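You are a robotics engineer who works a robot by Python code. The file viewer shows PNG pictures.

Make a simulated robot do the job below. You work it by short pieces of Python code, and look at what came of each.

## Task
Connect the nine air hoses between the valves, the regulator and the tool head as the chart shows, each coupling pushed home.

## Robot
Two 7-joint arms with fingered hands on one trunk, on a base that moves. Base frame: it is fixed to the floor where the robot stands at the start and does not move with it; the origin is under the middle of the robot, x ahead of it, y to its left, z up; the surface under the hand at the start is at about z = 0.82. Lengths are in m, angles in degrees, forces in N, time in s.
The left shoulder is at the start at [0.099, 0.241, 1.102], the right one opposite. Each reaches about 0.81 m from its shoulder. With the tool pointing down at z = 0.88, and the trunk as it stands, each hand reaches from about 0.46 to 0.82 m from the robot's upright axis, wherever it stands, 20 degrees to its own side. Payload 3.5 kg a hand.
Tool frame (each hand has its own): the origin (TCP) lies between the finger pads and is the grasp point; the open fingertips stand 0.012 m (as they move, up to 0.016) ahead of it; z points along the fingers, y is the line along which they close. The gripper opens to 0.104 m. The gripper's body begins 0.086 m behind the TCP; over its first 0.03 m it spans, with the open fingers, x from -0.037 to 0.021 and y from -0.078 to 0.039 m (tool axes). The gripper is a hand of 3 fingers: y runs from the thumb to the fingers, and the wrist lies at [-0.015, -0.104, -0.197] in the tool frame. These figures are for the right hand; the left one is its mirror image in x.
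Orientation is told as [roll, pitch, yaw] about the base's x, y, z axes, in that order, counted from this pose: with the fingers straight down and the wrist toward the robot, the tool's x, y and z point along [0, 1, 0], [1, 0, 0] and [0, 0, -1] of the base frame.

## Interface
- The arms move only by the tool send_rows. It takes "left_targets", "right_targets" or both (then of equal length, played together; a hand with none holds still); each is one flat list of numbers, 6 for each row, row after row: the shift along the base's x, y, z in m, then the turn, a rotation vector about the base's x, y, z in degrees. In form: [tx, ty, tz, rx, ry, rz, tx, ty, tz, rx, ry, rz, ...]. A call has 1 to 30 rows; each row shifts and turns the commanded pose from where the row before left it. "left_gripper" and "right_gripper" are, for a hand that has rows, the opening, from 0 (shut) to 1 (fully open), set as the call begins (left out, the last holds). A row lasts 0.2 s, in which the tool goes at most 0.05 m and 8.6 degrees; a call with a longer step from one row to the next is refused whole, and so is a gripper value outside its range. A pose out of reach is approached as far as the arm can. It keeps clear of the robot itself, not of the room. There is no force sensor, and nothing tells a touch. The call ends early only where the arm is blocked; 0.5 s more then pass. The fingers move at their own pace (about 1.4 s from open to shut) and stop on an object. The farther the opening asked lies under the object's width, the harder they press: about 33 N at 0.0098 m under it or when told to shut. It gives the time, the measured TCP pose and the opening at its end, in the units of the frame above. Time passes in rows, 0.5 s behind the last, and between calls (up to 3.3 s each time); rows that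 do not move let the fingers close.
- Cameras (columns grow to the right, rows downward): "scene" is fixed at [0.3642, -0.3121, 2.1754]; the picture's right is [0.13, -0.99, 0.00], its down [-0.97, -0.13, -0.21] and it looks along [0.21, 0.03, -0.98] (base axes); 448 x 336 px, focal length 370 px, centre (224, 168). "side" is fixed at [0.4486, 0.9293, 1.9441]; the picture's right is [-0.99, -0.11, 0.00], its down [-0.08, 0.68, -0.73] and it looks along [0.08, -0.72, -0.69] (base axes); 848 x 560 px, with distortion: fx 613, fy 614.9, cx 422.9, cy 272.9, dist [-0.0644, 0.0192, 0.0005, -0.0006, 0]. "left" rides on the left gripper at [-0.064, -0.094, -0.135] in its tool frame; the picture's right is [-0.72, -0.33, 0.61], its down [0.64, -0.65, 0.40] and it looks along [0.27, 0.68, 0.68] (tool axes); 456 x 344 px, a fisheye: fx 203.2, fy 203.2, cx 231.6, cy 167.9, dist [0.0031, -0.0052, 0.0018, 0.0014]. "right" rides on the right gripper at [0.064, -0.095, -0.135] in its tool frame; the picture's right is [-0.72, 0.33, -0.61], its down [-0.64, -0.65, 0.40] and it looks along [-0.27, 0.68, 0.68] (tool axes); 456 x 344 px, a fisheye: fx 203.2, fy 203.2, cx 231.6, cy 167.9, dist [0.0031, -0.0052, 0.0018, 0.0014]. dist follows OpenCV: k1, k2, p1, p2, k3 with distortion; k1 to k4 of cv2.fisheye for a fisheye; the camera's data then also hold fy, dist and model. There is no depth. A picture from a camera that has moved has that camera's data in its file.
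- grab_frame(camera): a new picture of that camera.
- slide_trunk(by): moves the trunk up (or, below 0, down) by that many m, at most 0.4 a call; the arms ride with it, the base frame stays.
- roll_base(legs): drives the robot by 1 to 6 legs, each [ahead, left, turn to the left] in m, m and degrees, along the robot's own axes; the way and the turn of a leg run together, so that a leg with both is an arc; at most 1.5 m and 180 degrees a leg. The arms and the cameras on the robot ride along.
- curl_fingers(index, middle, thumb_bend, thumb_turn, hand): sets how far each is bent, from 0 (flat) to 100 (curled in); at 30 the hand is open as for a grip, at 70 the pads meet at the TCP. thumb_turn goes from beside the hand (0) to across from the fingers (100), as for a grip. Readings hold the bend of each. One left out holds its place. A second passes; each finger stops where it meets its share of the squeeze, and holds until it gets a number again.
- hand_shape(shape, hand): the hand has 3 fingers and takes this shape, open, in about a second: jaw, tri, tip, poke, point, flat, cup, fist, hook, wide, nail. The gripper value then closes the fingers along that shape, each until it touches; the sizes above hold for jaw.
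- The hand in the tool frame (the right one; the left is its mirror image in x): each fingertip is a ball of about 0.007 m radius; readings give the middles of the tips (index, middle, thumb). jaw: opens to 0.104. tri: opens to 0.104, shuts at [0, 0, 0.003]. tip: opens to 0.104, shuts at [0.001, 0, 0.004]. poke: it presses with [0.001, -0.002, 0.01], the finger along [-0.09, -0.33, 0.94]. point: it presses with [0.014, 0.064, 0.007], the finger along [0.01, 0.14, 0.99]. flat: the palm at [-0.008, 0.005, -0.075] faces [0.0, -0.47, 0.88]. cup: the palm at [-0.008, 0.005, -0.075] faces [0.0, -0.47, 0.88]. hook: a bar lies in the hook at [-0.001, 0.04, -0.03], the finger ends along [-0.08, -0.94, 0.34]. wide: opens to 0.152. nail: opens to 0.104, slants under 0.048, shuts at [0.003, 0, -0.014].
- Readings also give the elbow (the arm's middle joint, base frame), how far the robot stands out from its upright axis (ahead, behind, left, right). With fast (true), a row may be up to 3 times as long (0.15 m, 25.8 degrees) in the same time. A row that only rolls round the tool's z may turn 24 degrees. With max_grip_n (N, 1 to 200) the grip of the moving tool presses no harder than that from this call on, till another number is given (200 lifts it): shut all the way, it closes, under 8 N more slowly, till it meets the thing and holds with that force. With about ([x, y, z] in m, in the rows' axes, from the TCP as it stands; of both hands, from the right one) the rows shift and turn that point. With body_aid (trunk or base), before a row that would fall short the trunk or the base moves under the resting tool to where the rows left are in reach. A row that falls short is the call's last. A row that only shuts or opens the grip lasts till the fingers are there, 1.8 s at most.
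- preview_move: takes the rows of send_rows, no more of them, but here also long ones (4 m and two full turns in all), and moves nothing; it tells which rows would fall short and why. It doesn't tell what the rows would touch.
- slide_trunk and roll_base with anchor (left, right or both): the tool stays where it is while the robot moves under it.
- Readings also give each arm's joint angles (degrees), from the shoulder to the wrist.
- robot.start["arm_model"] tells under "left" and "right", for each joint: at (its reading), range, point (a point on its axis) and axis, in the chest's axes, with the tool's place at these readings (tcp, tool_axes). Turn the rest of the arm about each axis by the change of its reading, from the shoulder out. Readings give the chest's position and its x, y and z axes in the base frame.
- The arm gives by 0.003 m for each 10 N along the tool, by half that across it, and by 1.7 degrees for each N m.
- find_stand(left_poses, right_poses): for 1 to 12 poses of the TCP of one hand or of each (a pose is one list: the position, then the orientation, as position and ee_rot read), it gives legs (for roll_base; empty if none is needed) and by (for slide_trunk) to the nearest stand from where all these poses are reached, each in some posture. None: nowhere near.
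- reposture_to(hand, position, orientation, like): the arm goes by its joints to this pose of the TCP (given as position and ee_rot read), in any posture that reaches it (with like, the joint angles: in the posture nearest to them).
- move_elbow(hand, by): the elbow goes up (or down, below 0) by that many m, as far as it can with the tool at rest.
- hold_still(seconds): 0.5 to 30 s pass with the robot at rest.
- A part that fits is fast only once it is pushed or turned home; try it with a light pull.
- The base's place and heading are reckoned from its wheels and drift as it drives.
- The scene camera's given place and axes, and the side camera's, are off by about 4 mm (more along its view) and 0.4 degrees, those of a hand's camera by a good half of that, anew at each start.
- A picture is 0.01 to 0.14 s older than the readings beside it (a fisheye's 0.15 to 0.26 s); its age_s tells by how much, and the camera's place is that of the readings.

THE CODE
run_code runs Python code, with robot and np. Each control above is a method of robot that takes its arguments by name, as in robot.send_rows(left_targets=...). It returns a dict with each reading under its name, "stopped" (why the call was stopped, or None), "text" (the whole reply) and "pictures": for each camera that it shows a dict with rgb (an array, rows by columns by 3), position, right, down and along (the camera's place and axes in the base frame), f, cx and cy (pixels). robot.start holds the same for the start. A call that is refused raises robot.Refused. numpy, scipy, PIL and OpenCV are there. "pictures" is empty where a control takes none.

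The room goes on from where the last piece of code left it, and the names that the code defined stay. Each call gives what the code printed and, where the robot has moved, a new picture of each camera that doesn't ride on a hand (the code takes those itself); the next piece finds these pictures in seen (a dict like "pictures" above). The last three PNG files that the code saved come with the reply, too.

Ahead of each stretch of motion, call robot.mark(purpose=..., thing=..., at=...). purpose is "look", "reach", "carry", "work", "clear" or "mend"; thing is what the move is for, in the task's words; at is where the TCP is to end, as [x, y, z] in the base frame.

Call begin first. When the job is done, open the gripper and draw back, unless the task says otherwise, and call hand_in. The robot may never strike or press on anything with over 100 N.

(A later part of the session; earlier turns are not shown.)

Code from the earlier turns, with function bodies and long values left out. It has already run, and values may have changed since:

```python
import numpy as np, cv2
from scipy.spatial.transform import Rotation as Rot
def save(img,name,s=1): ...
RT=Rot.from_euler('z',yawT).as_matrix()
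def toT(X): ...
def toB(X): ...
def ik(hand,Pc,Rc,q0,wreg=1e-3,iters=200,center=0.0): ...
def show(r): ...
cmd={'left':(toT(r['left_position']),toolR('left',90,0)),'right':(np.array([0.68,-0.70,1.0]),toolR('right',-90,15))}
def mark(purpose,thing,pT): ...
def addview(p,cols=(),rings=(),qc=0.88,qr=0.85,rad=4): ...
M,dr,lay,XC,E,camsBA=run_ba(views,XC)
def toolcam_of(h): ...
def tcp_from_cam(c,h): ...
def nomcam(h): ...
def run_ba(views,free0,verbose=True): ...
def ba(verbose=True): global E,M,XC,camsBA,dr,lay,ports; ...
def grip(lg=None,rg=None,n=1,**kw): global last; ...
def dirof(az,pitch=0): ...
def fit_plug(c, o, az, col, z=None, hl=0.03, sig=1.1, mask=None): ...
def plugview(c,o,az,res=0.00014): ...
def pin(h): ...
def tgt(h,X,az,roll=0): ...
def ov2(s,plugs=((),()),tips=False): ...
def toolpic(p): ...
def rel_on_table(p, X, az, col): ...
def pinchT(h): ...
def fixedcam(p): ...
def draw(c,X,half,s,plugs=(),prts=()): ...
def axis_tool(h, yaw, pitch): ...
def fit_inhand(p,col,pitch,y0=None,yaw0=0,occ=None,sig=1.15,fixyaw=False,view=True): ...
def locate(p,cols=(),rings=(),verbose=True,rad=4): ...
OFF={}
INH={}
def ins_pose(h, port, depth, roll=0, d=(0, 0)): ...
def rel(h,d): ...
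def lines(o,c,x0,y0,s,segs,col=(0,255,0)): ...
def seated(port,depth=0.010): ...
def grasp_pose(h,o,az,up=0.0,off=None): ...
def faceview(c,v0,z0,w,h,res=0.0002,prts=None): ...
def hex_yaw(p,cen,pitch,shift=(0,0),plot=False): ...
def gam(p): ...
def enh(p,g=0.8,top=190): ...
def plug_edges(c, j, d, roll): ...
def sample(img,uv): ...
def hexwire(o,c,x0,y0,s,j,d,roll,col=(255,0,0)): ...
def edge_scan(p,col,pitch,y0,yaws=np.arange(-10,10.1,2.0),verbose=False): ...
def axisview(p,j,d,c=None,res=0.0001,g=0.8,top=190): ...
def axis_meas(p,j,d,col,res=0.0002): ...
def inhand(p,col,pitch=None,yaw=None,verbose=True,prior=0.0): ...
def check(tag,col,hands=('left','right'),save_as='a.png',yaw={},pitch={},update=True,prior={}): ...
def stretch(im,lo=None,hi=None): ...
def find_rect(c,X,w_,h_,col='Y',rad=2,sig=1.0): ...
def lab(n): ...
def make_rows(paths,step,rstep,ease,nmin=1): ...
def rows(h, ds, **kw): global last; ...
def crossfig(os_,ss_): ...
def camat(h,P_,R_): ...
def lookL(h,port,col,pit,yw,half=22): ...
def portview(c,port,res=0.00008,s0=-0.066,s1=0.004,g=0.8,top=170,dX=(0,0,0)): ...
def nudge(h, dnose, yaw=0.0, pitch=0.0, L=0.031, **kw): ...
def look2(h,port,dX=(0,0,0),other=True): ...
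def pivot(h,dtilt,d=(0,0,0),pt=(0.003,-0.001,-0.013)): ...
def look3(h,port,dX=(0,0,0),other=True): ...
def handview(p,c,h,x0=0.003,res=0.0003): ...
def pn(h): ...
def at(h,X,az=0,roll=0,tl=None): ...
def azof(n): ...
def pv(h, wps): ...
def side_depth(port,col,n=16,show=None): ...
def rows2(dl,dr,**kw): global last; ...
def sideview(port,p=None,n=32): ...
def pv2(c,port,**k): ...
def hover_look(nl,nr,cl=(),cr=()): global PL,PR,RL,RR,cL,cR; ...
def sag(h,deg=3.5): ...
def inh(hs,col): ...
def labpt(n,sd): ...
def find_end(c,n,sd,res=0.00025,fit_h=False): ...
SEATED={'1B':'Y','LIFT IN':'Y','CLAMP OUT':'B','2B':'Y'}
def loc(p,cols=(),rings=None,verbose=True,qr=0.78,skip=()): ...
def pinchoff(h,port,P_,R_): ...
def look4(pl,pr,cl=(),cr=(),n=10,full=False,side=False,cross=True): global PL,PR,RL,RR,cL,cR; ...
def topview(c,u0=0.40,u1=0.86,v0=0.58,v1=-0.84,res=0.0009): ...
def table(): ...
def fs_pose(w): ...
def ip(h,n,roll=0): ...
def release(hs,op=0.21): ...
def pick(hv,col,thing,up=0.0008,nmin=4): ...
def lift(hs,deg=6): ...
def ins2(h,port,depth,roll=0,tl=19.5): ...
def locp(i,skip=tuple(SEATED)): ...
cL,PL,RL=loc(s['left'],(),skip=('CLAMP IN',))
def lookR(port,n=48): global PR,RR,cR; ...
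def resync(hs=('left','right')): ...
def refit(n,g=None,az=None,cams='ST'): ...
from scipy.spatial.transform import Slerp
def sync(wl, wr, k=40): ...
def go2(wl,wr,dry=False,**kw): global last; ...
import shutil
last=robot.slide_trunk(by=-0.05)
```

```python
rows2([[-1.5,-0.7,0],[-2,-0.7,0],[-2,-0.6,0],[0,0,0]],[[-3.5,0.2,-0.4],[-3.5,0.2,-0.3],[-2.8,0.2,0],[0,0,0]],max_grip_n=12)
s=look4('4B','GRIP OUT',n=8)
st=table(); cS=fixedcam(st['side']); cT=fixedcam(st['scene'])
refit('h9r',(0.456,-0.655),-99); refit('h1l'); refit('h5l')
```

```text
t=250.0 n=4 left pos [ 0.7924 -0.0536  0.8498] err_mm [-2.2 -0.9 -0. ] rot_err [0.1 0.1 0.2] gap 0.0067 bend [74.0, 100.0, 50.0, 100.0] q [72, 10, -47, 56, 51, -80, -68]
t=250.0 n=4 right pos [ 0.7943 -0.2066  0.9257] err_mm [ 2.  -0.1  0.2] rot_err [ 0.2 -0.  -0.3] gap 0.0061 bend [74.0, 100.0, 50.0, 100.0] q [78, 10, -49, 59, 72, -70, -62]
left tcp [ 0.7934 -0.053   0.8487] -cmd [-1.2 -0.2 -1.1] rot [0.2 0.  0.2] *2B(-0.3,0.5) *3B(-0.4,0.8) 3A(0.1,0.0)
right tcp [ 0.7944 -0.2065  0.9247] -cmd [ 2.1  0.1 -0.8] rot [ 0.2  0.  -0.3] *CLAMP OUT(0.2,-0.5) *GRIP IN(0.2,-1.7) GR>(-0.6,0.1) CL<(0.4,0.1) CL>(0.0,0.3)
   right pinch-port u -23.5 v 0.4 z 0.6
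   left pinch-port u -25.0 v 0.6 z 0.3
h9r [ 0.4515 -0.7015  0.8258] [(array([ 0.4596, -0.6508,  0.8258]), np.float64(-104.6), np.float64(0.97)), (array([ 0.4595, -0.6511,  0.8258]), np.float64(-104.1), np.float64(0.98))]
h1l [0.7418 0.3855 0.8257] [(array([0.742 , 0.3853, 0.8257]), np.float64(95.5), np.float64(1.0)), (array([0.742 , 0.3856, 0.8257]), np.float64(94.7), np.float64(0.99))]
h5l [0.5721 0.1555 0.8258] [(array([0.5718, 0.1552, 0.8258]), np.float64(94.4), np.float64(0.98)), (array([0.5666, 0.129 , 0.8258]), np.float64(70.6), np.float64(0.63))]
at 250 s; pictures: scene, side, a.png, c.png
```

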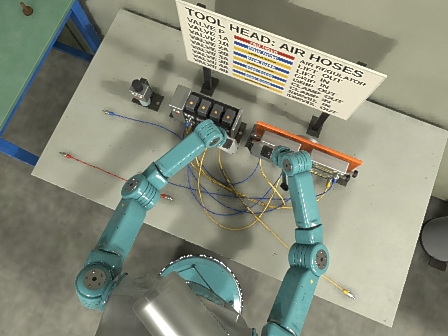

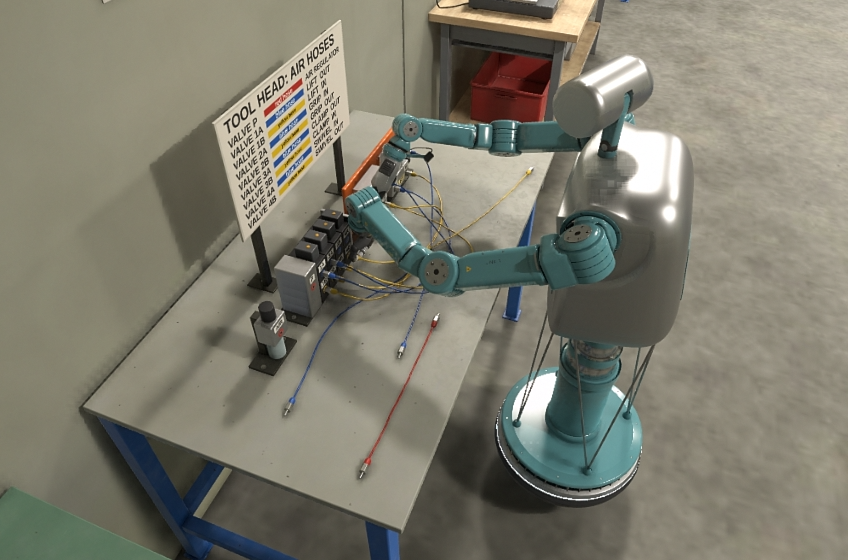

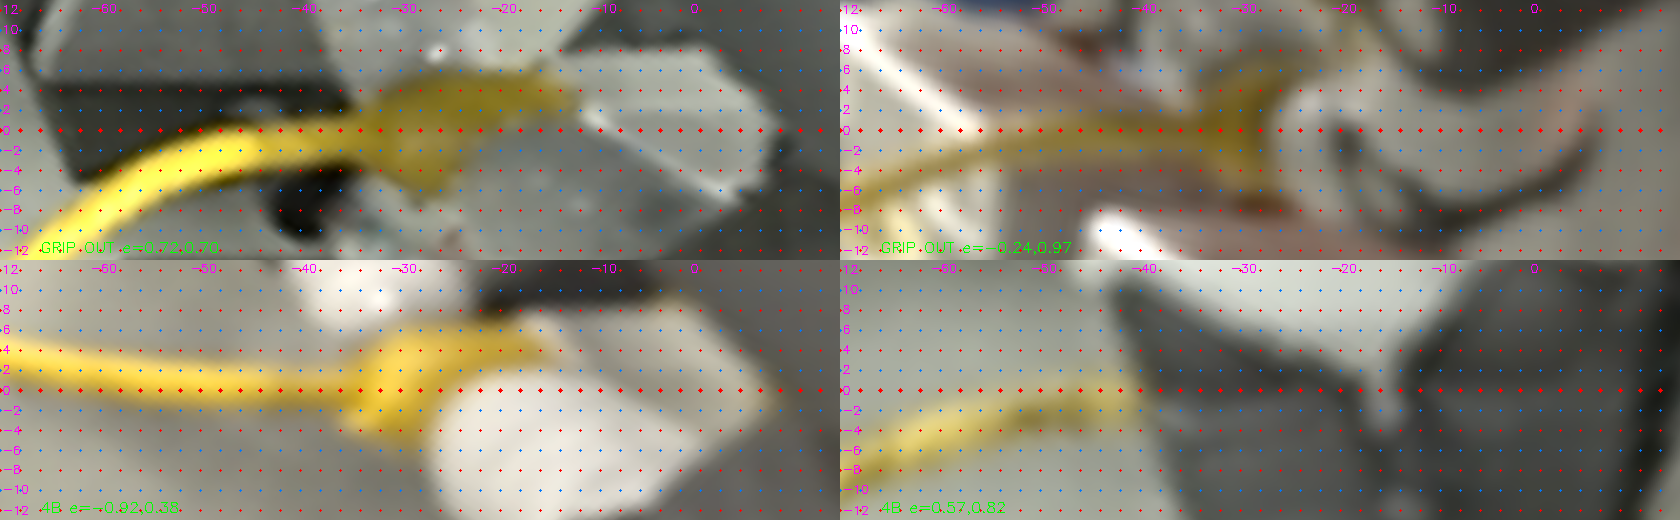

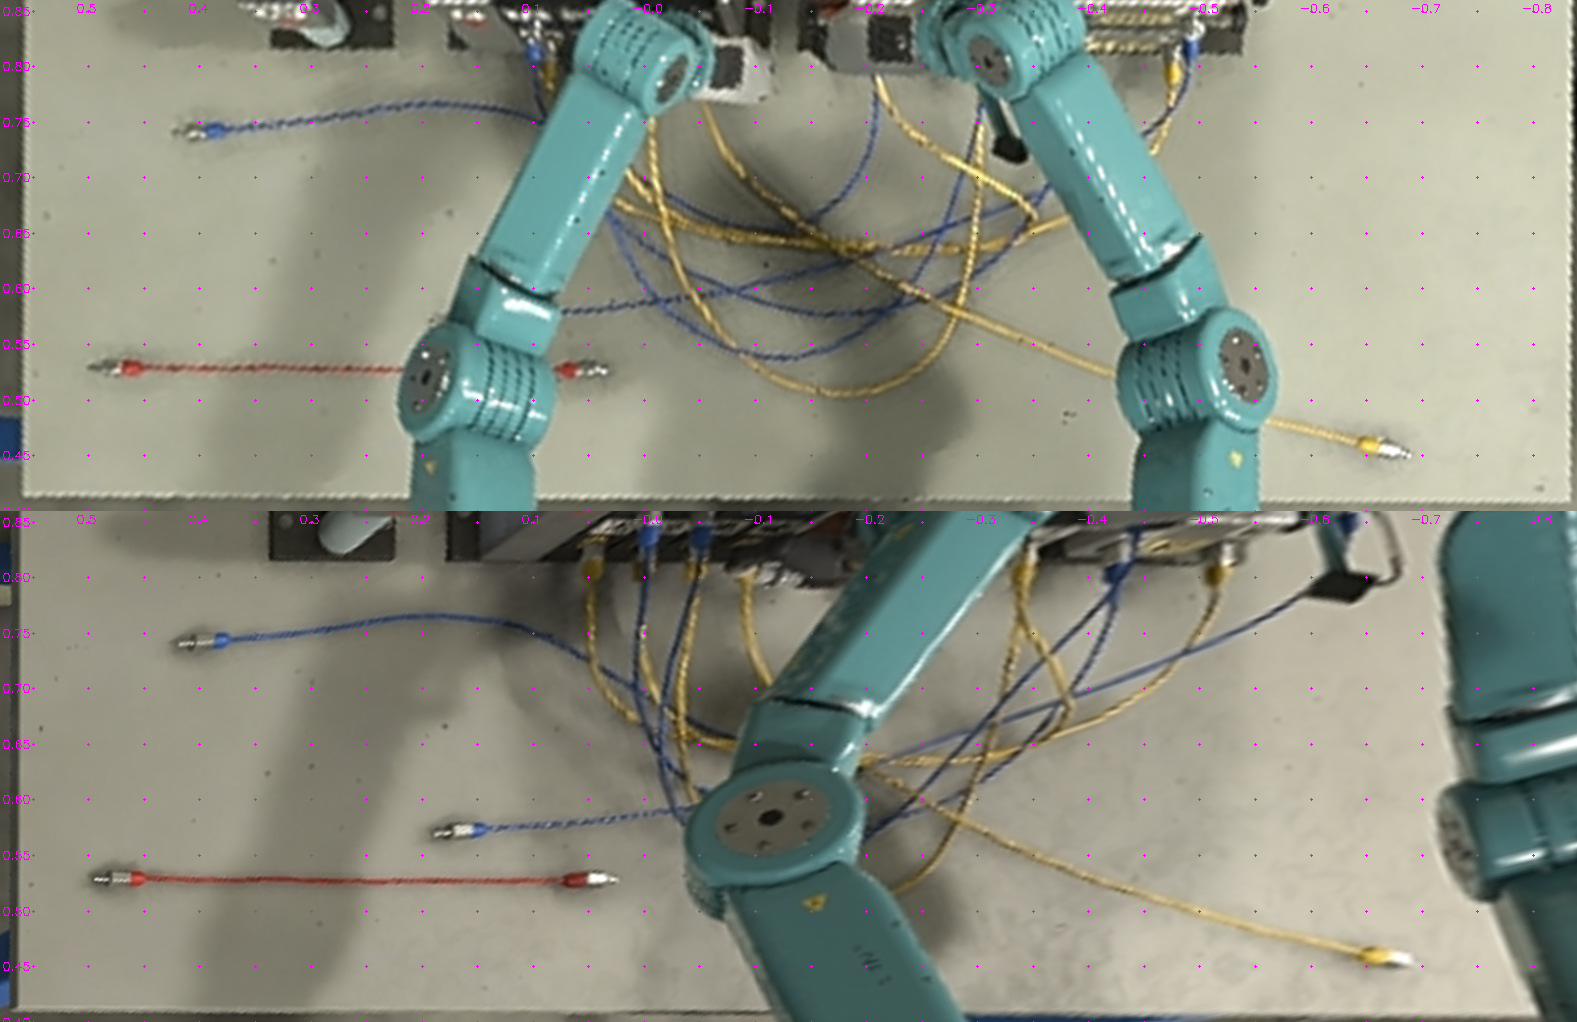

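```python
SEATED['4B']='Y'; SEATED['GRIP OUT']='Y'
release(['left','right'],0.19)
pl=cmd['left']; pr=cmd['right']
gl=grasp_pose('left',XC['h1l'],azof('h1l'),up=0.03); gr=grasp_pose('right',XC['h9r'],azof('h9r'),up=0.03)
wl=[(pl[0]+[-0.012,-0.008,0.024],pl[1]),at('left',(0.73,-0.06,0.95),0,-20,tl=20),at('left',(0.69,0.10,0.965),35,-9,tl=22),at('left',(0.705,0.29,0.915),78),gl]
wr=[(pr[0]+[-0.014,0,0.02],pr[1]),at('right',(0.72,-0.26,0.985),-10,tl=20),at('right',(0.62,-0.42,0.96),-50),at('right',(0.51,-0.59,0.90),-88),gr]
go2(wl,wr,dry=True)
print(pv('left',wl+[grasp_pose('left',XC['h1l'],azof('h1l'))]).split('\n')[0],pv('right',wr+[grasp_pose('right',XC['h9r'],azof('h9r'))]).split('\n')[0])
```

```text
t=251.1 n=3 left pos [ 0.7926 -0.0533  0.8564] err_mm [-3.5 -0.5 -0.4] rot_err [ 0.2 -0.1  0.1] gap 0.0187 bend [72.0, 96.0, 50.0, 100.0] q [73, 10, -47, 57, 51, -80, -67]
t=251.1 n=3 right pos [ 0.7939 -0.2071  0.9335] err_mm [ 0.1 -0.6  1. ] rot_err [ 0.2 -0.  -0.1] gap 0.0202 bend [72.0, 96.0, 50.0, 100.0] q [78, 11, -49, 59, 72, -71, -62]
21 rows every row is in reach | max [(np.float64(0.038), np.float64(6.7)), (np.float64(0.041), np.float64(6.7))]
every row is in reach
left fingertips at the last pose, as now bent (base frame): [[0.829, 0.191, 0.855], [0.808, 0.189, 0.895], [0.795, 0.196, 0.856]]
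right fingertips at the last pose, as now bent (base frame): [[0.298, -0.755, 0.855], [0.28, -0.741, 0.896], [0.266, -0.737, 0.857]]
span [0.171 0.165 0.166 0.192 0.223 0.266 0.32  0.381 0.445 0.507 0.565 0.624 0.684 0.743 0.803 0.86  0.915 0.968 1.021 1.057 1.08  1.093]
every row is in reach every row is in reach
at 251 s; pictures: scene, side
```

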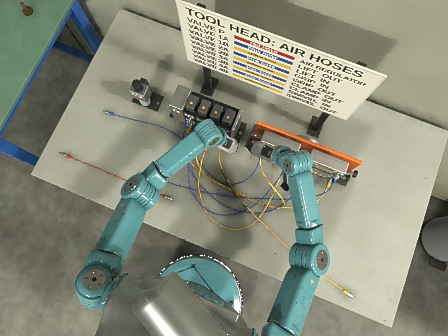

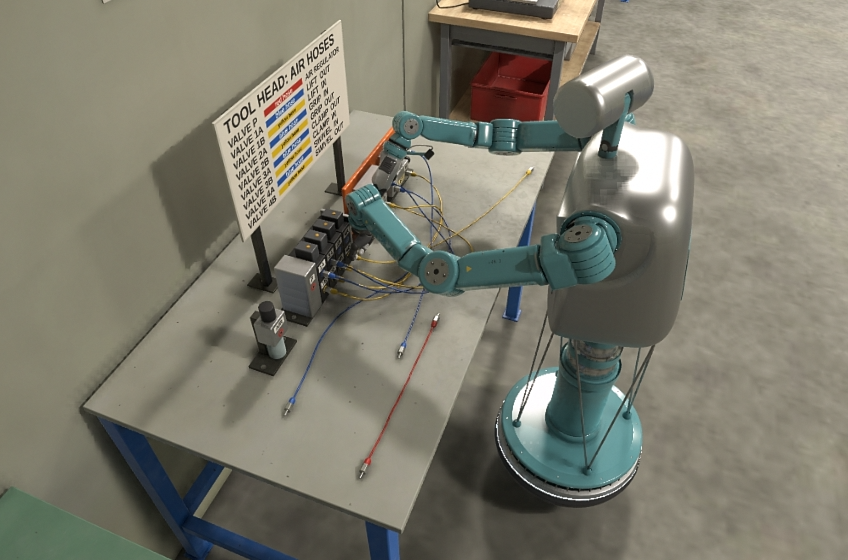

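```python
def elbows(h,wps):
    C=np.array(last['chest position']); A_=np.array(last['chest axes']).T; q=np.array(last[h+'_joint angles']); W=[cmd[h]]+wps; out=[]
    for a,b in zip(W[:-1],W[1:]):
        sl=Slerp([0,1],Rot.from_matrix([a[1],b[1]]))
        for t in np.linspace(0.1,1,10):
            p=toB(a[0]+(b[0]-a[0])*t); R_=RT@sl(t).as_matrix()
            q,e,pts=ik(h,A_.T@(p-C),A_.T@R_,q)
        print(h,q.round(0),'err %.4f'%e,'elbow',toT(A_@pts[3]+C).round(3),'wrist',toT(A_@pts[5]+C).round(3))
elbows('left',wl+[grasp_pose('left',XC['h1l'],azof('h1l'))]); elbows('right',wr+[grasp_pose('right',XC['h9r'],azof('h9r'))])
```

```text
left [ 73.  10. -47.  62.  51. -84. -64.] err 0.0000 elbow [0.496 0.102 1.036] wrist [ 0.732 -0.036  1.097]
left [ 72.  17. -43.  82.  55. -95. -55.] err 0.0000 elbow [0.489 0.135 1.033] wrist [ 0.684 -0.025  1.154]
left [ 55.  40. -25. 107.  53. -93. -29.] err 0.0000 elbow [0.406 0.253 1.003] wrist [0.605 0.131 1.157]
left [ 37.  50. -10.  98.  36. -77.  -8.] err 0.0000 elbow [0.335 0.296 0.99 ] wrist [0.593 0.258 1.092]
left [ 46.  44. -12.  69.  24. -64.  -6.] err 0.0000 elbow [0.37  0.274 0.99 ] wrist [0.643 0.323 1.031]
left [ 44.  43. -13.  66.  23. -60.  -6.] err 0.0000 elbow [0.369 0.268 0.982] wrist [0.643 0.323 1.001]
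right [ 79.  12. -49.  65.  72. -74. -57.] err 0.0000 elbow [ 0.504 -0.457  1.061] wrist [ 0.727 -0.311  1.143]
right [ 73.  26. -47.  92.  68. -77. -36.] err 0.0000 elbow [ 0.476 -0.529  1.043] wrist [ 0.657 -0.354  1.165]
right [ 52.  57. -37. 131.  48. -82.   9.] err 0.0000 elbow [ 0.355 -0.658  1.036] wrist [ 0.508 -0.447  1.138]
right [ 22. 105. -40. 143.  28. -60.  65.] err 0.0000 elbow [ 0.227 -0.71   1.213] wrist [ 0.405 -0.542  1.078]
right [ 22. 109. -57. 140.  14. -60.  87.] err 0.0000 elbow [ 0.218 -0.707  1.227] wrist [ 0.371 -0.576  1.032]
right [ 20. 103. -59. 136.   9. -61.  88.] err 0.0000 elbow [ 0.225 -0.713  1.198] wrist [ 0.371 -0.576  1.002]
at 251 s; pictures: none, as the robot has not moved
```

```python
mark('reach','blue hose plug for 3A and yellow hose plug for SWIVEL OUT',gl[0])
go2(wl,wr,left_gripper=0.22,right_gripper=0.22)
print(last['left_elbow'],last['right_elbow'])
hv=hover_look('h1l','h9r',(),())
save(np.hstack([side_depth('4B','Y'),side_depth('GRIP OUT','Y')]),'c.png')
```

```text
21 rows every row is in reach | max [(np.float64(0.038), np.float64(6.7)), (np.float64(0.041), np.float64(6.7))]
t=255.8 n=21 left pos [0.7383 0.3959 0.8456] err_mm [-2.9  0.7  2. ] rot_err [-0.   0.3  0.2] gap 0.0226 bend [72.0, 93.0, 50.0, 100.0] q [46, 45, -12, 70, 25, -65, -6]
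t=255.8 n=21 right pos [ 0.4552 -0.6607  0.8431] err_mm [-2.  -0.4 -0.4] rot_err [-0.2 -0.5  0.3] gap 0.0233 bend [71.0, 93.0, 50.0, 100.0] q [24, 109, -60, 140, 13, -60, 87]
[0.4248, 0.1757, 0.9945] [0.0295, -0.7403, 1.2279]
left tcp [0.7377 0.3957 0.8438] -cmd [-3.4  0.4  0.2] rot [0.  0.3 0.2] 
right tcp [ 0.4561 -0.6606  0.8427] -cmd [-1.1 -0.4 -0.8] rot [-0.1 -0.4  0.3] 
h1l [0.7438 0.3857 0.8257] moved [1.8 0.2 0. ] az 93.5 q 0.97
h9r [ 0.4594 -0.6512  0.8258] moved [-0.1 -0.2  0. ] az -101.3 q 0.95
4B side depth 12.4 res 0.26 q 0.88
GRIP OUT side depth 12.6 res 0.39 q 0.75
at 256 s; pictures: scene, side, b.png, a.png, c.png
```

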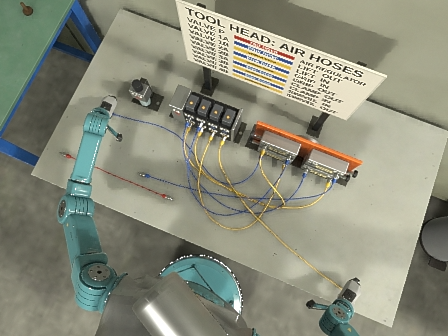

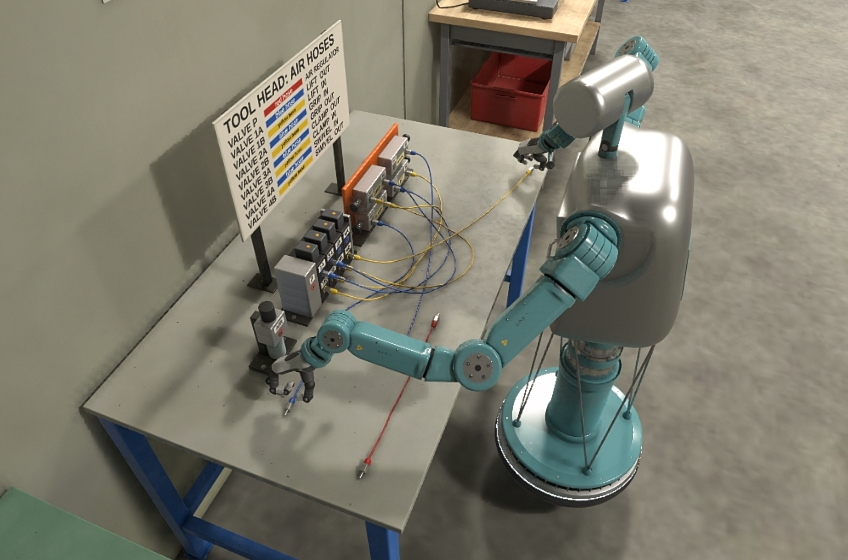

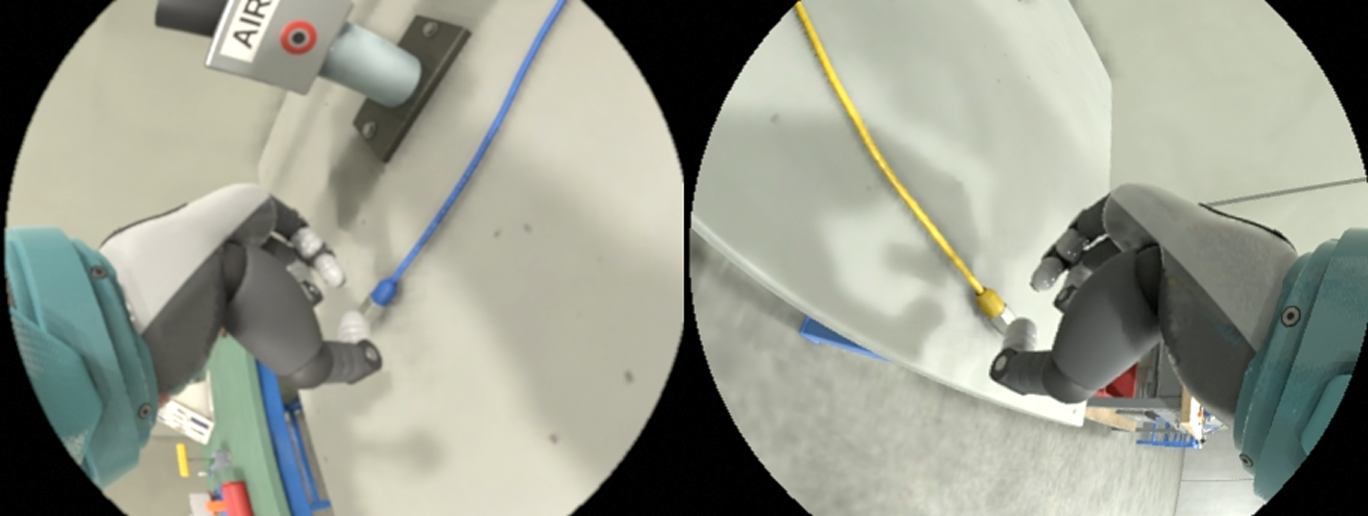

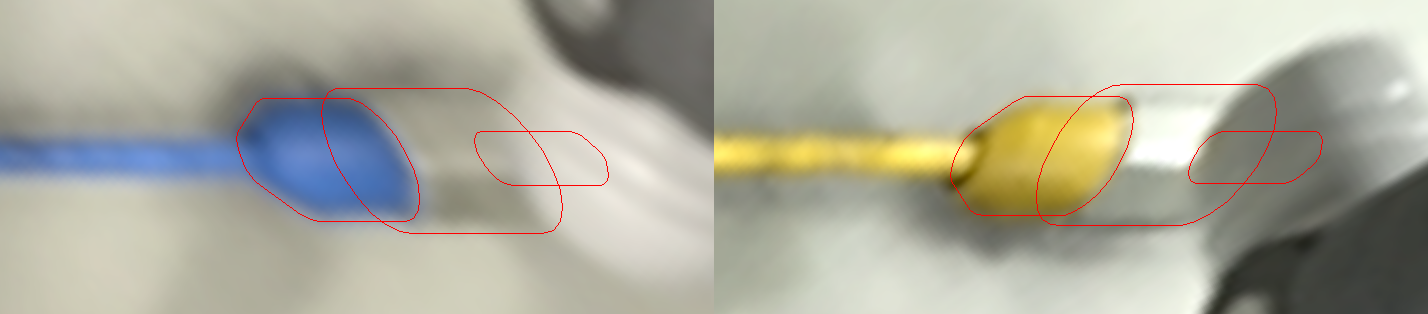

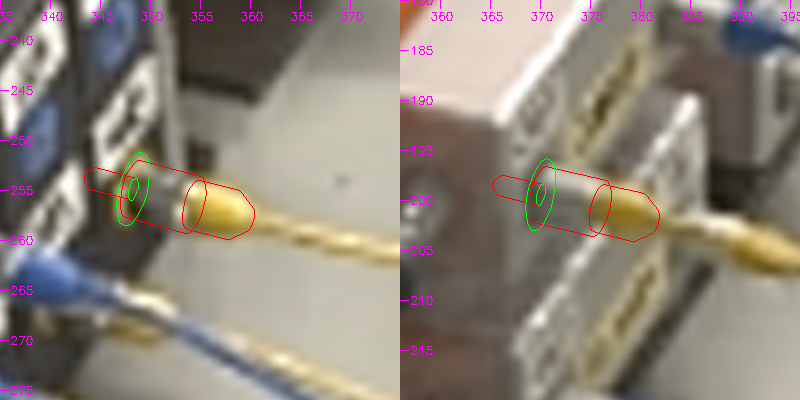

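```python
o,az,off=hv['left']; hv['left']=(o-[0.0006,0,0],94.3,off)
o,az,off=hv['right']; hv['right']=(o,-102.8,off)
pick(hv,{'left':'B','right':'Y'},'blue hose plug for 3A and yellow hose plug for SWIVEL OUT')
```

```text
t=258.6 n=0 left pos [0.7446 0.3948 0.8154] err_mm [-1.2 -0.3  1.1] rot_err [-0.   0.1 -0.1] gap 0.0095 bend [75.0, 97.0, 50.0, 100.0] q [45, 43, -13, 65, 24, -60, -8]
t=258.6 n=0 right pos [ 0.4572 -0.66    0.8162] err_mm [-1.2  0.2  1.6] rot_err [-0.1 -0.1  0.2] gap 0.0091 bend [74.0, 97.0, 50.0, 100.0] q [22, 104, -61, 137, 8, -60, 87]
   tips [[-0.0027, 0.0102, -0.0143], [0.0091, -0.004, -0.053], [-0.0029, -0.0125, -0.0151]]
   tips [[0.0034, 0.0104, -0.012], [-0.0089, -0.0037, -0.0534], [0.0034, -0.0143, -0.0155]]
   left off [0.5 0.  0.7] y0 -1.1 | hose t -0.4 -0.4 sil -7.6 (0.07) | yaw hose -0.0 long -2.1 -> -1.2 q 0.97
left [ 0.0026 -0.0012 -0.0115] [ 0.9203 -0.0212  0.3906] [[-0.0027, 0.0102, -0.0143], [0.0091, -0.004, -0.053], [-0.0029, -0.0125, -0.0151]]
   right off [0.9 0.  2.1] y0 -1.8 | hose t 0.2 -0.2 sil -8.4 (0.08) | yaw hose -3.4 long 2.1 -> 0.7 q 0.93
right [-0.0013 -0.0017 -0.0102] [-0.9271  0.0126  0.3746] [[0.0034, 0.0104, -0.012], [-0.0089, -0.0037, -0.0534], [0.0034, -0.0143, -0.0155]]
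at 259 s; pictures: scene, side, c.png
```

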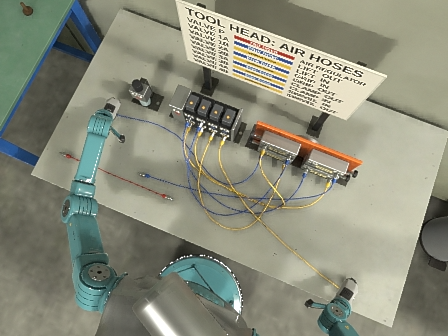

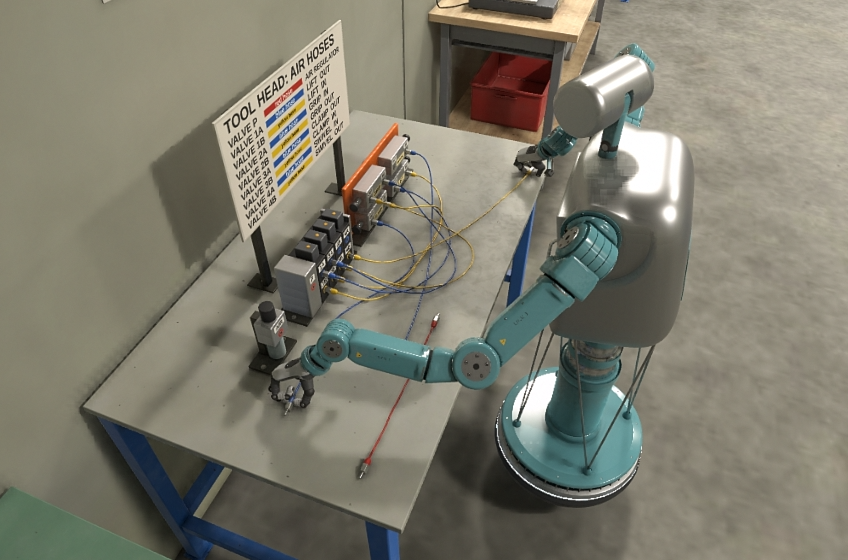

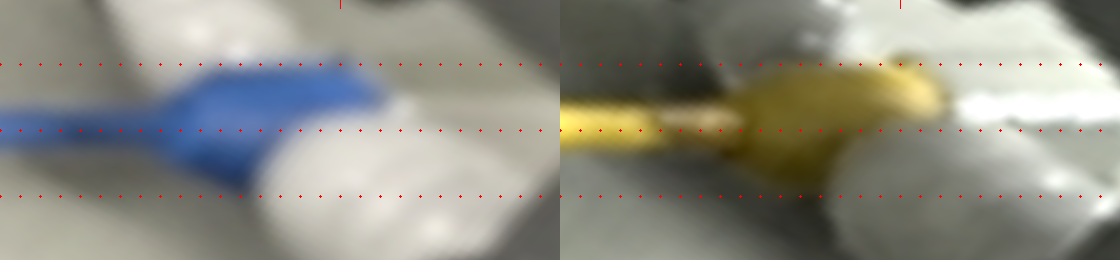

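```python
INH0=dict(INH); sag('left',8); sag('right',8)
OFF['left']=np.array([-0.0025,0.0005,-0.001]); OFF['right']=np.array([-0.001,0.001,-0.0018])
fl=ins2('left','3A',-0.009,-22); fr=ins2('right','SWIVEL OUT',-0.006)
INH.update(INH0)
wl=[at('left',(0.705,0.365,0.875),95),at('left',(0.635,0.30,0.92),88),at('left',(0.615,0.17,0.98),60,-4),at('left',(0.665,0.035,0.985),22,-15,tl=21),(fl[0]+[-0.035,0.003,0.016],fl[1]),fl]
wr=[at('right',(0.48,-0.635,0.87),-100),at('right',(0.54,-0.57,0.92),-82),at('right',(0.615,-0.475,0.97),-52),at('right',(0.69,-0.40,0.975),-18,tl=21),(fr[0]+[-0.03,-0.002,0.012],fr[1]),fr]
go2(wl,wr,dry=True)
mark('carry','hose plugs to 3A and SWIVEL OUT',fl[0])
rows2([[0,-0.5,6],[0,-1,8],[-1,-1,8]],[[0,0.5,6],[0,1,8],[1,1,8]],max_grip_n=9)
assert all(0.005<last[h+'_finger_gap'] for h in ('left','right'))
sag('left',8); sag('right',8)
go2(wl,wr,max_grip_n=12)
print(last['left_elbow'],last['right_elbow'])
s=look4('3A','SWIVEL OUT',side=False,full=True,n=16)
save(np.hstack([sideview('SWIVEL OUT'),sideview('3A')]),'c.png')
```

```text
left plug el 4.6 az -0.4
right plug el 5.5 az -0.0
22 rows every row is in reach | max [(np.float64(0.038), np.float64(6.6)), (np.float64(0.037), np.float64(6.6))]
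every row is in reach
left fingertips at the last pose, as now bent (base frame): [[0.736, -0.211, 0.907], [0.734, -0.213, 0.95], [0.741, -0.191, 0.917]]
right fingertips at the last pose, as now bent (base frame): [[0.653, -0.544, 0.935], [0.647, -0.558, 0.976], [0.646, -0.568, 0.937]]
span [1.094 1.083 1.055 1.018 0.967 0.912 0.861 0.808 0.754 0.702 0.656 0.614 0.573 0.534 0.498 0.466 0.439 0.414 0.391 0.376 0.371 0.369 0.369]
t=259.7 n=3 left pos [0.7415 0.3923 0.8358] err_mm [-3.3 -0.3 -0.5] rot_err [-0.   0.2  0. ] gap 0.0082 bend [74.0, 99.0, 50.0, 100.0] q [46, 44, -13, 68, 24, -63, -7]
t=259.7 n=3 right pos [ 0.4584 -0.6571  0.8373] err_mm [-1.   0.6  0.7] rot_err [-0.1 -0.2  0.2] gap 0.0086 bend [74.0, 98.0, 50.0, 100.0] q [24, 107, -60, 140, 12, -60, 85]
22 rows every row is in reach | max [(np.float64(0.037), np.float64(6.5)), (np.float64(0.036), np.float64(6.5))]
t=264.6 n=22 left pos [ 0.77   -0.0083  0.8985] err_mm [-5.1  0.2 -0.8] rot_err [0.1 0.2 0.1] gap 0.0069 bend [75.0, 100.0, 50.0, 100.0] q [72, 20, -46, 71, 57, -88, -64]
t=264.6 n=22 right pos [ 0.7754 -0.3758  0.9224] err_mm [-0.5  0.8 -0.4] rot_err [0.  0.1 0.1] gap 0.0068 bend [75.0, 100.0, 50.0, 100.0] q [71, 31, -41, 69, 82, -78, -73]
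[0.5056, 0.0259, 1.0383] [0.3103, -0.6506, 1.0404]
left tcp [ 0.7699 -0.0071  0.8974] -cmd [-5.3  1.3 -1.9] rot [0.1 0.1 0.2] *1A(0.3,1.4)
right tcp [ 0.7752 -0.3749  0.9202] -cmd [-0.7  1.7 -2.6] rot [ 0.   0.1 -0.1] *LIFT OUT(-0.5,-0.2) *SWIVEL IN(-0.1,-0.5) *GRIP OUT(0.3,-0.1) 4A(0.1,0.2) SW>(-0.2,-0.4) LI<(-0.0,-0.1)
   right pinch-port u -41.8 v 1.4 z -3.8
   left pinch-port u -48.8 v 1.7 z -5.0
at 265 s; pictures: scene, side, b.png, a.png, c.png
```

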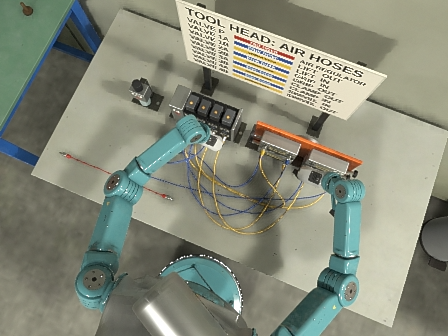

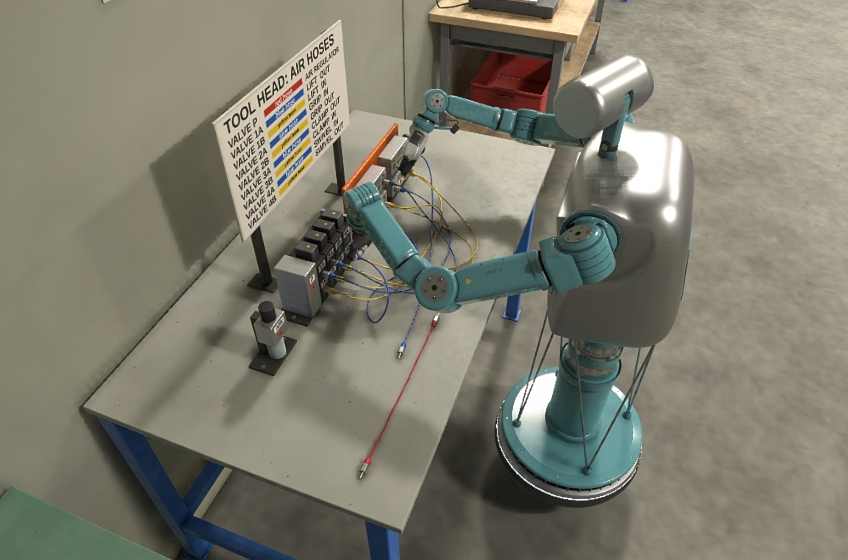

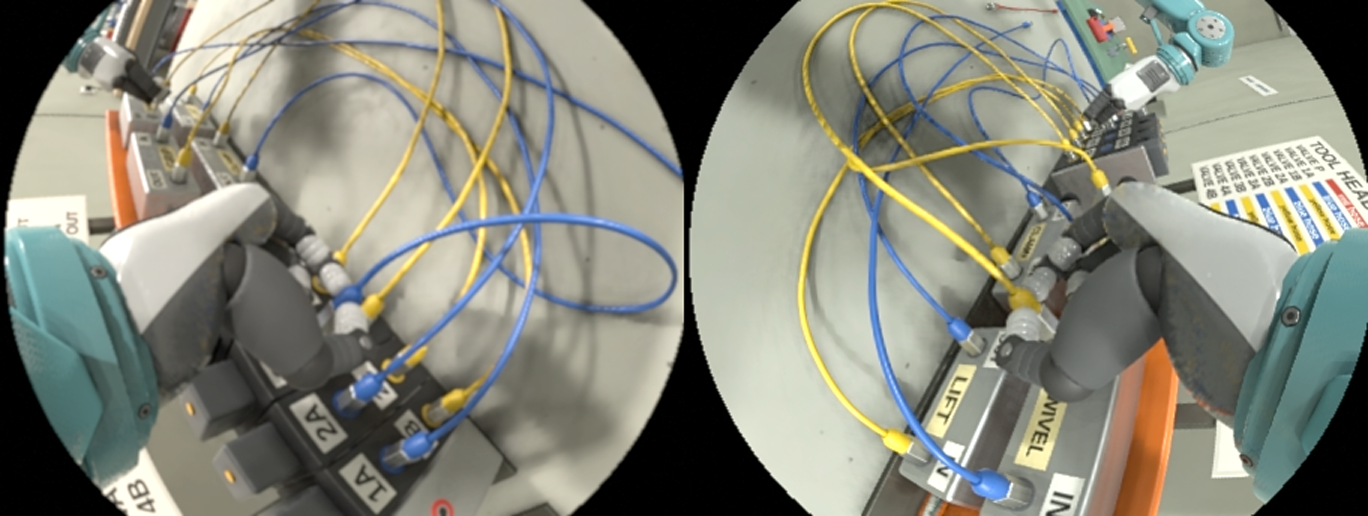

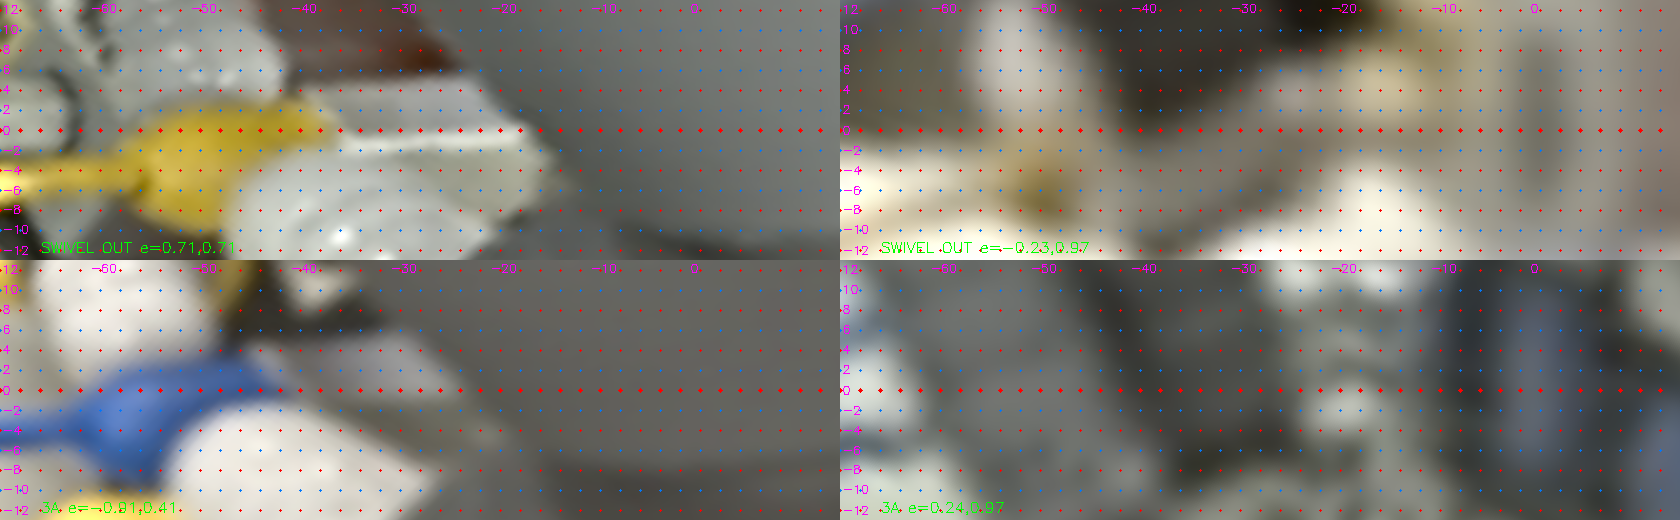

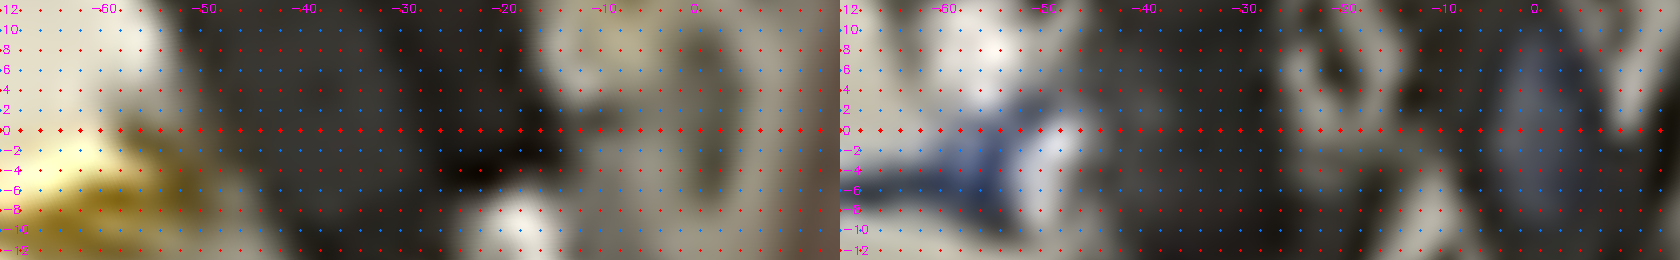

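```python
mark('work','hose plugs into 3A and SWIVEL OUT',cmd['left'][0]+[0.016,0,0.003])
rows2([[4,-0.2,1.3],[3.5,-0.2,1.1],[1.5,0,0.5],[0,0,0]],[[2,0.6,0.2],[1.5,0.4,0.1],[0.8,0,0],[0,0,0]],max_grip_n=12)
s=look4('3A','SWIVEL OUT',n=20)
save(np.vstack([np.hstack([sideview('SWIVEL OUT'),sideview('3A')]),np.hstack([pv2(cL,'2A'),pv2(cL,'1A')])]),'c.png')
```

```text
t=265.7 n=4 left pos [ 0.7801 -0.0077  0.9021] err_mm [-4.1  1.2 -0.1] rot_err [0.1 0.2 0.2] gap 0.0069 bend [75.0, 100.0, 50.0, 100.0] q [74, 18, -46, 67, 57, -87, -66]
t=265.7 n=4 right pos [ 0.779  -0.375   0.9226] err_mm [-1.2  0.6 -0.5] rot_err [-0.1  0.1 -0. ] gap 0.0068 bend [75.0, 100.0, 50.0, 100.0] q [72, 31, -41, 68, 82, -78, -74]
left tcp [ 0.7807 -0.0074  0.9002] -cmd [-3.5  1.4 -1.9] rot [0.1 0.1 0.2] *1A(0.4,0.9) *4B(-0.1,0.8) P(-0.0,-0.1)
right tcp [ 0.7795 -0.3745  0.9218] -cmd [-0.8  1.1 -1.2] rot [ 0.   0.1 -0.2] *LIFT OUT(-0.6,-0.3) *SWIVEL IN(-0.1,-0.3) *GRIP OUT(0.2,-0.2) 4A(0.1,0.2) SW>(-0.1,-0.2) LI<(0.2,-0.0)
   right pinch-port u -37.6 v 1.8 z -2.2
   left pinch-port u -38.0 v 1.4 z -2.2
at 266 s; pictures: scene, side, a.png, c.png
```

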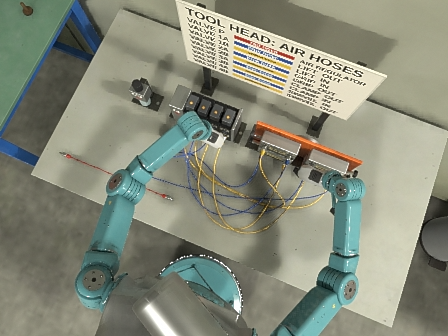

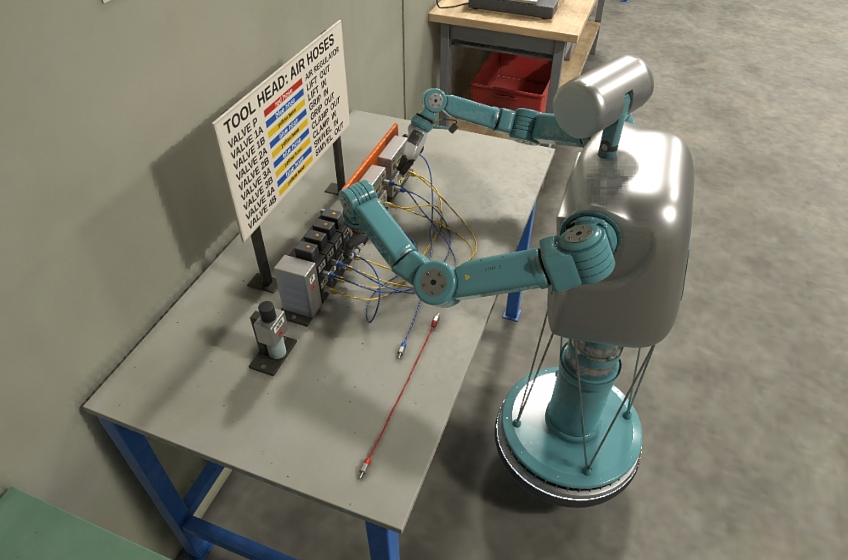

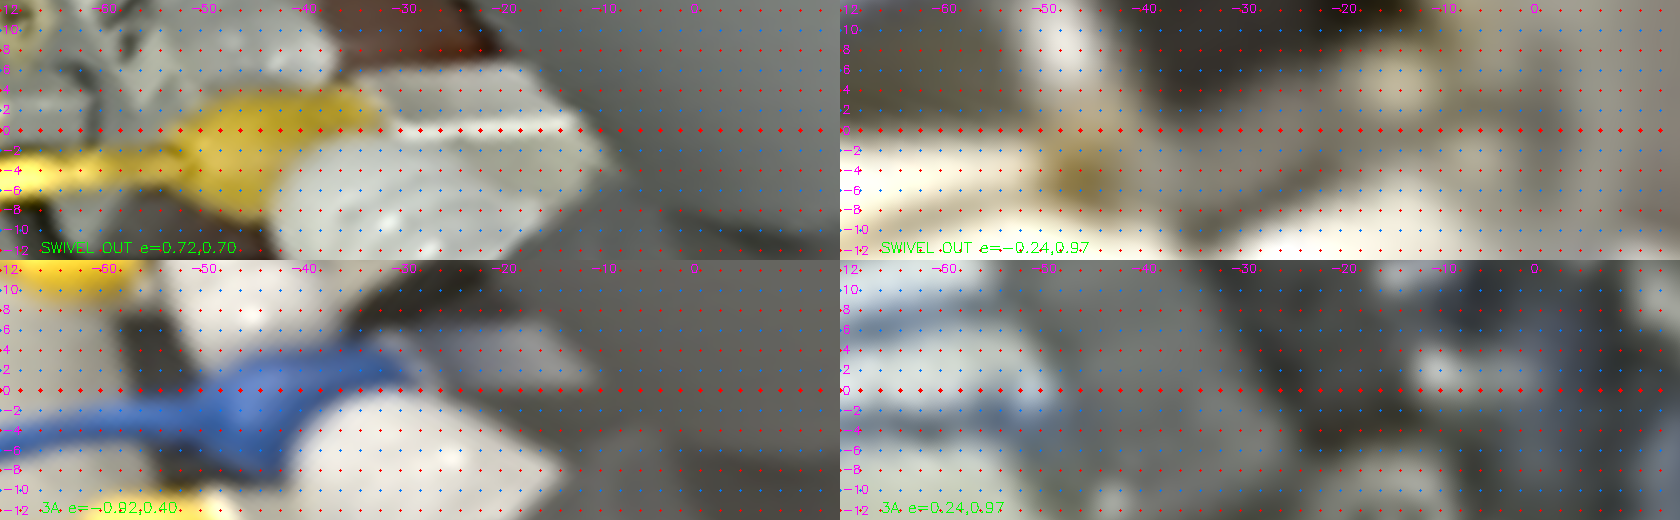

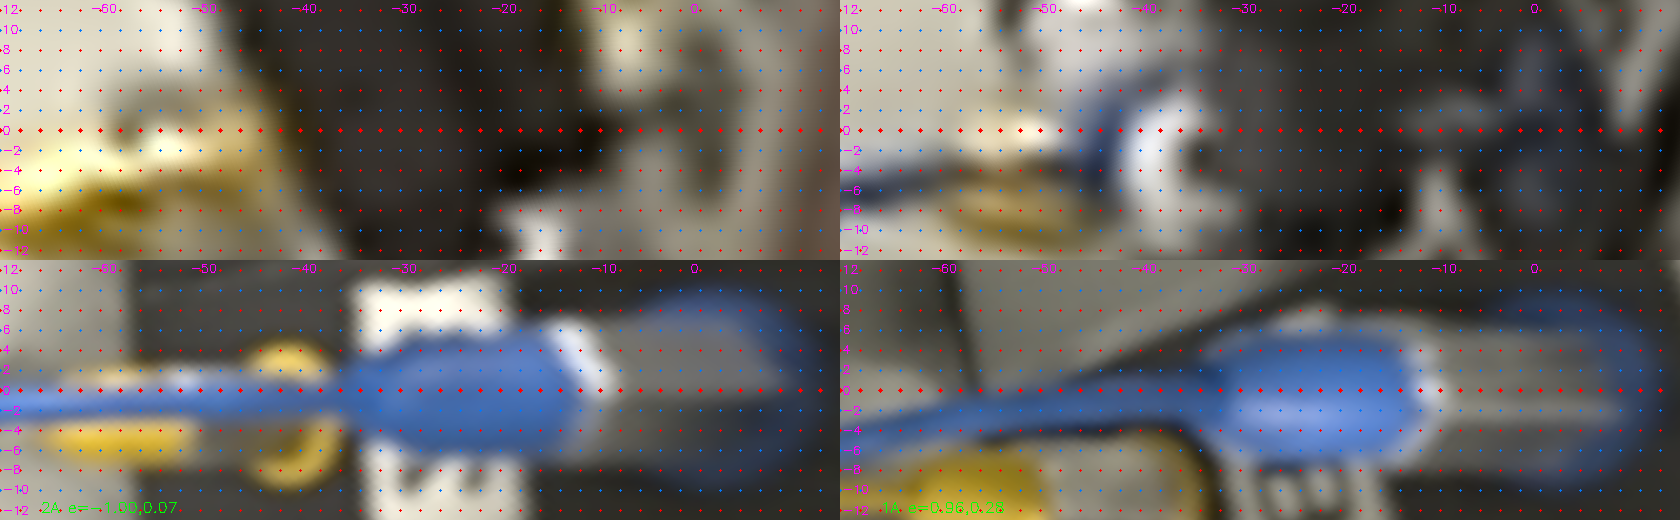

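```python
rows2([[0.8,0,0],[2.2,0,0],[2.4,0.2,0],[0.6,0,0],[0,0,0]],[[1.2,0.9,-0.5],[1.8,0.1,0],[2,0,0],[1.6,0,0],[0,0,0]],max_grip_n=12)
s=look4('3A','SWIVEL OUT',n=12)
save(np.hstack([sideview('SWIVEL OUT'),sideview('3A')]),'c.png')
```

```text
t=267.2 n=5 left pos [ 0.7872 -0.0086  0.9016] err_mm [-3.  -0.  -0.6] rot_err [0.1 0.2 0.1] gap 0.007 bend [75.0, 100.0, 50.0, 100.0] q [75, 17, -46, 64, 56, -87, -67]
t=267.2 n=5 right pos [ 0.7834 -0.374   0.9236] err_mm [-3.4  0.6  1. ] rot_err [-0.1 -0.1 -0. ] gap 0.0067 bend [75.0, 100.0, 50.0, 100.0] q [73, 30, -42, 65, 82, -78, -75]
left tcp [ 0.7864 -0.0088  0.9007] -cmd [-3.8 -0.1 -1.5] rot [0.1 0.1 0.2] *1A(0.4,0.6) *4B(-0.2,0.1) P(-0.0,-0.1)
right tcp [ 0.7853 -0.3733  0.922 ] -cmd [-1.6  1.3 -0.6] rot [-0.  -0.  -0.2] *LIFT OUT(-0.4,-0.5) *SWIVEL IN(0.1,-0.6) *GRIP OUT(0.2,-0.2) 4A(0.3,0.1) CL>(-0.5,0.4) SW>(-0.0,-0.4) LI<(0.1,-0.2) LI>(0.3,0.1)
   right pinch-port u -31.8 v 3.0 z -2.1
   left pinch-port u -32.3 v 0.0 z -1.7
at 267 s; pictures: scene, side, a.png, c.png
```

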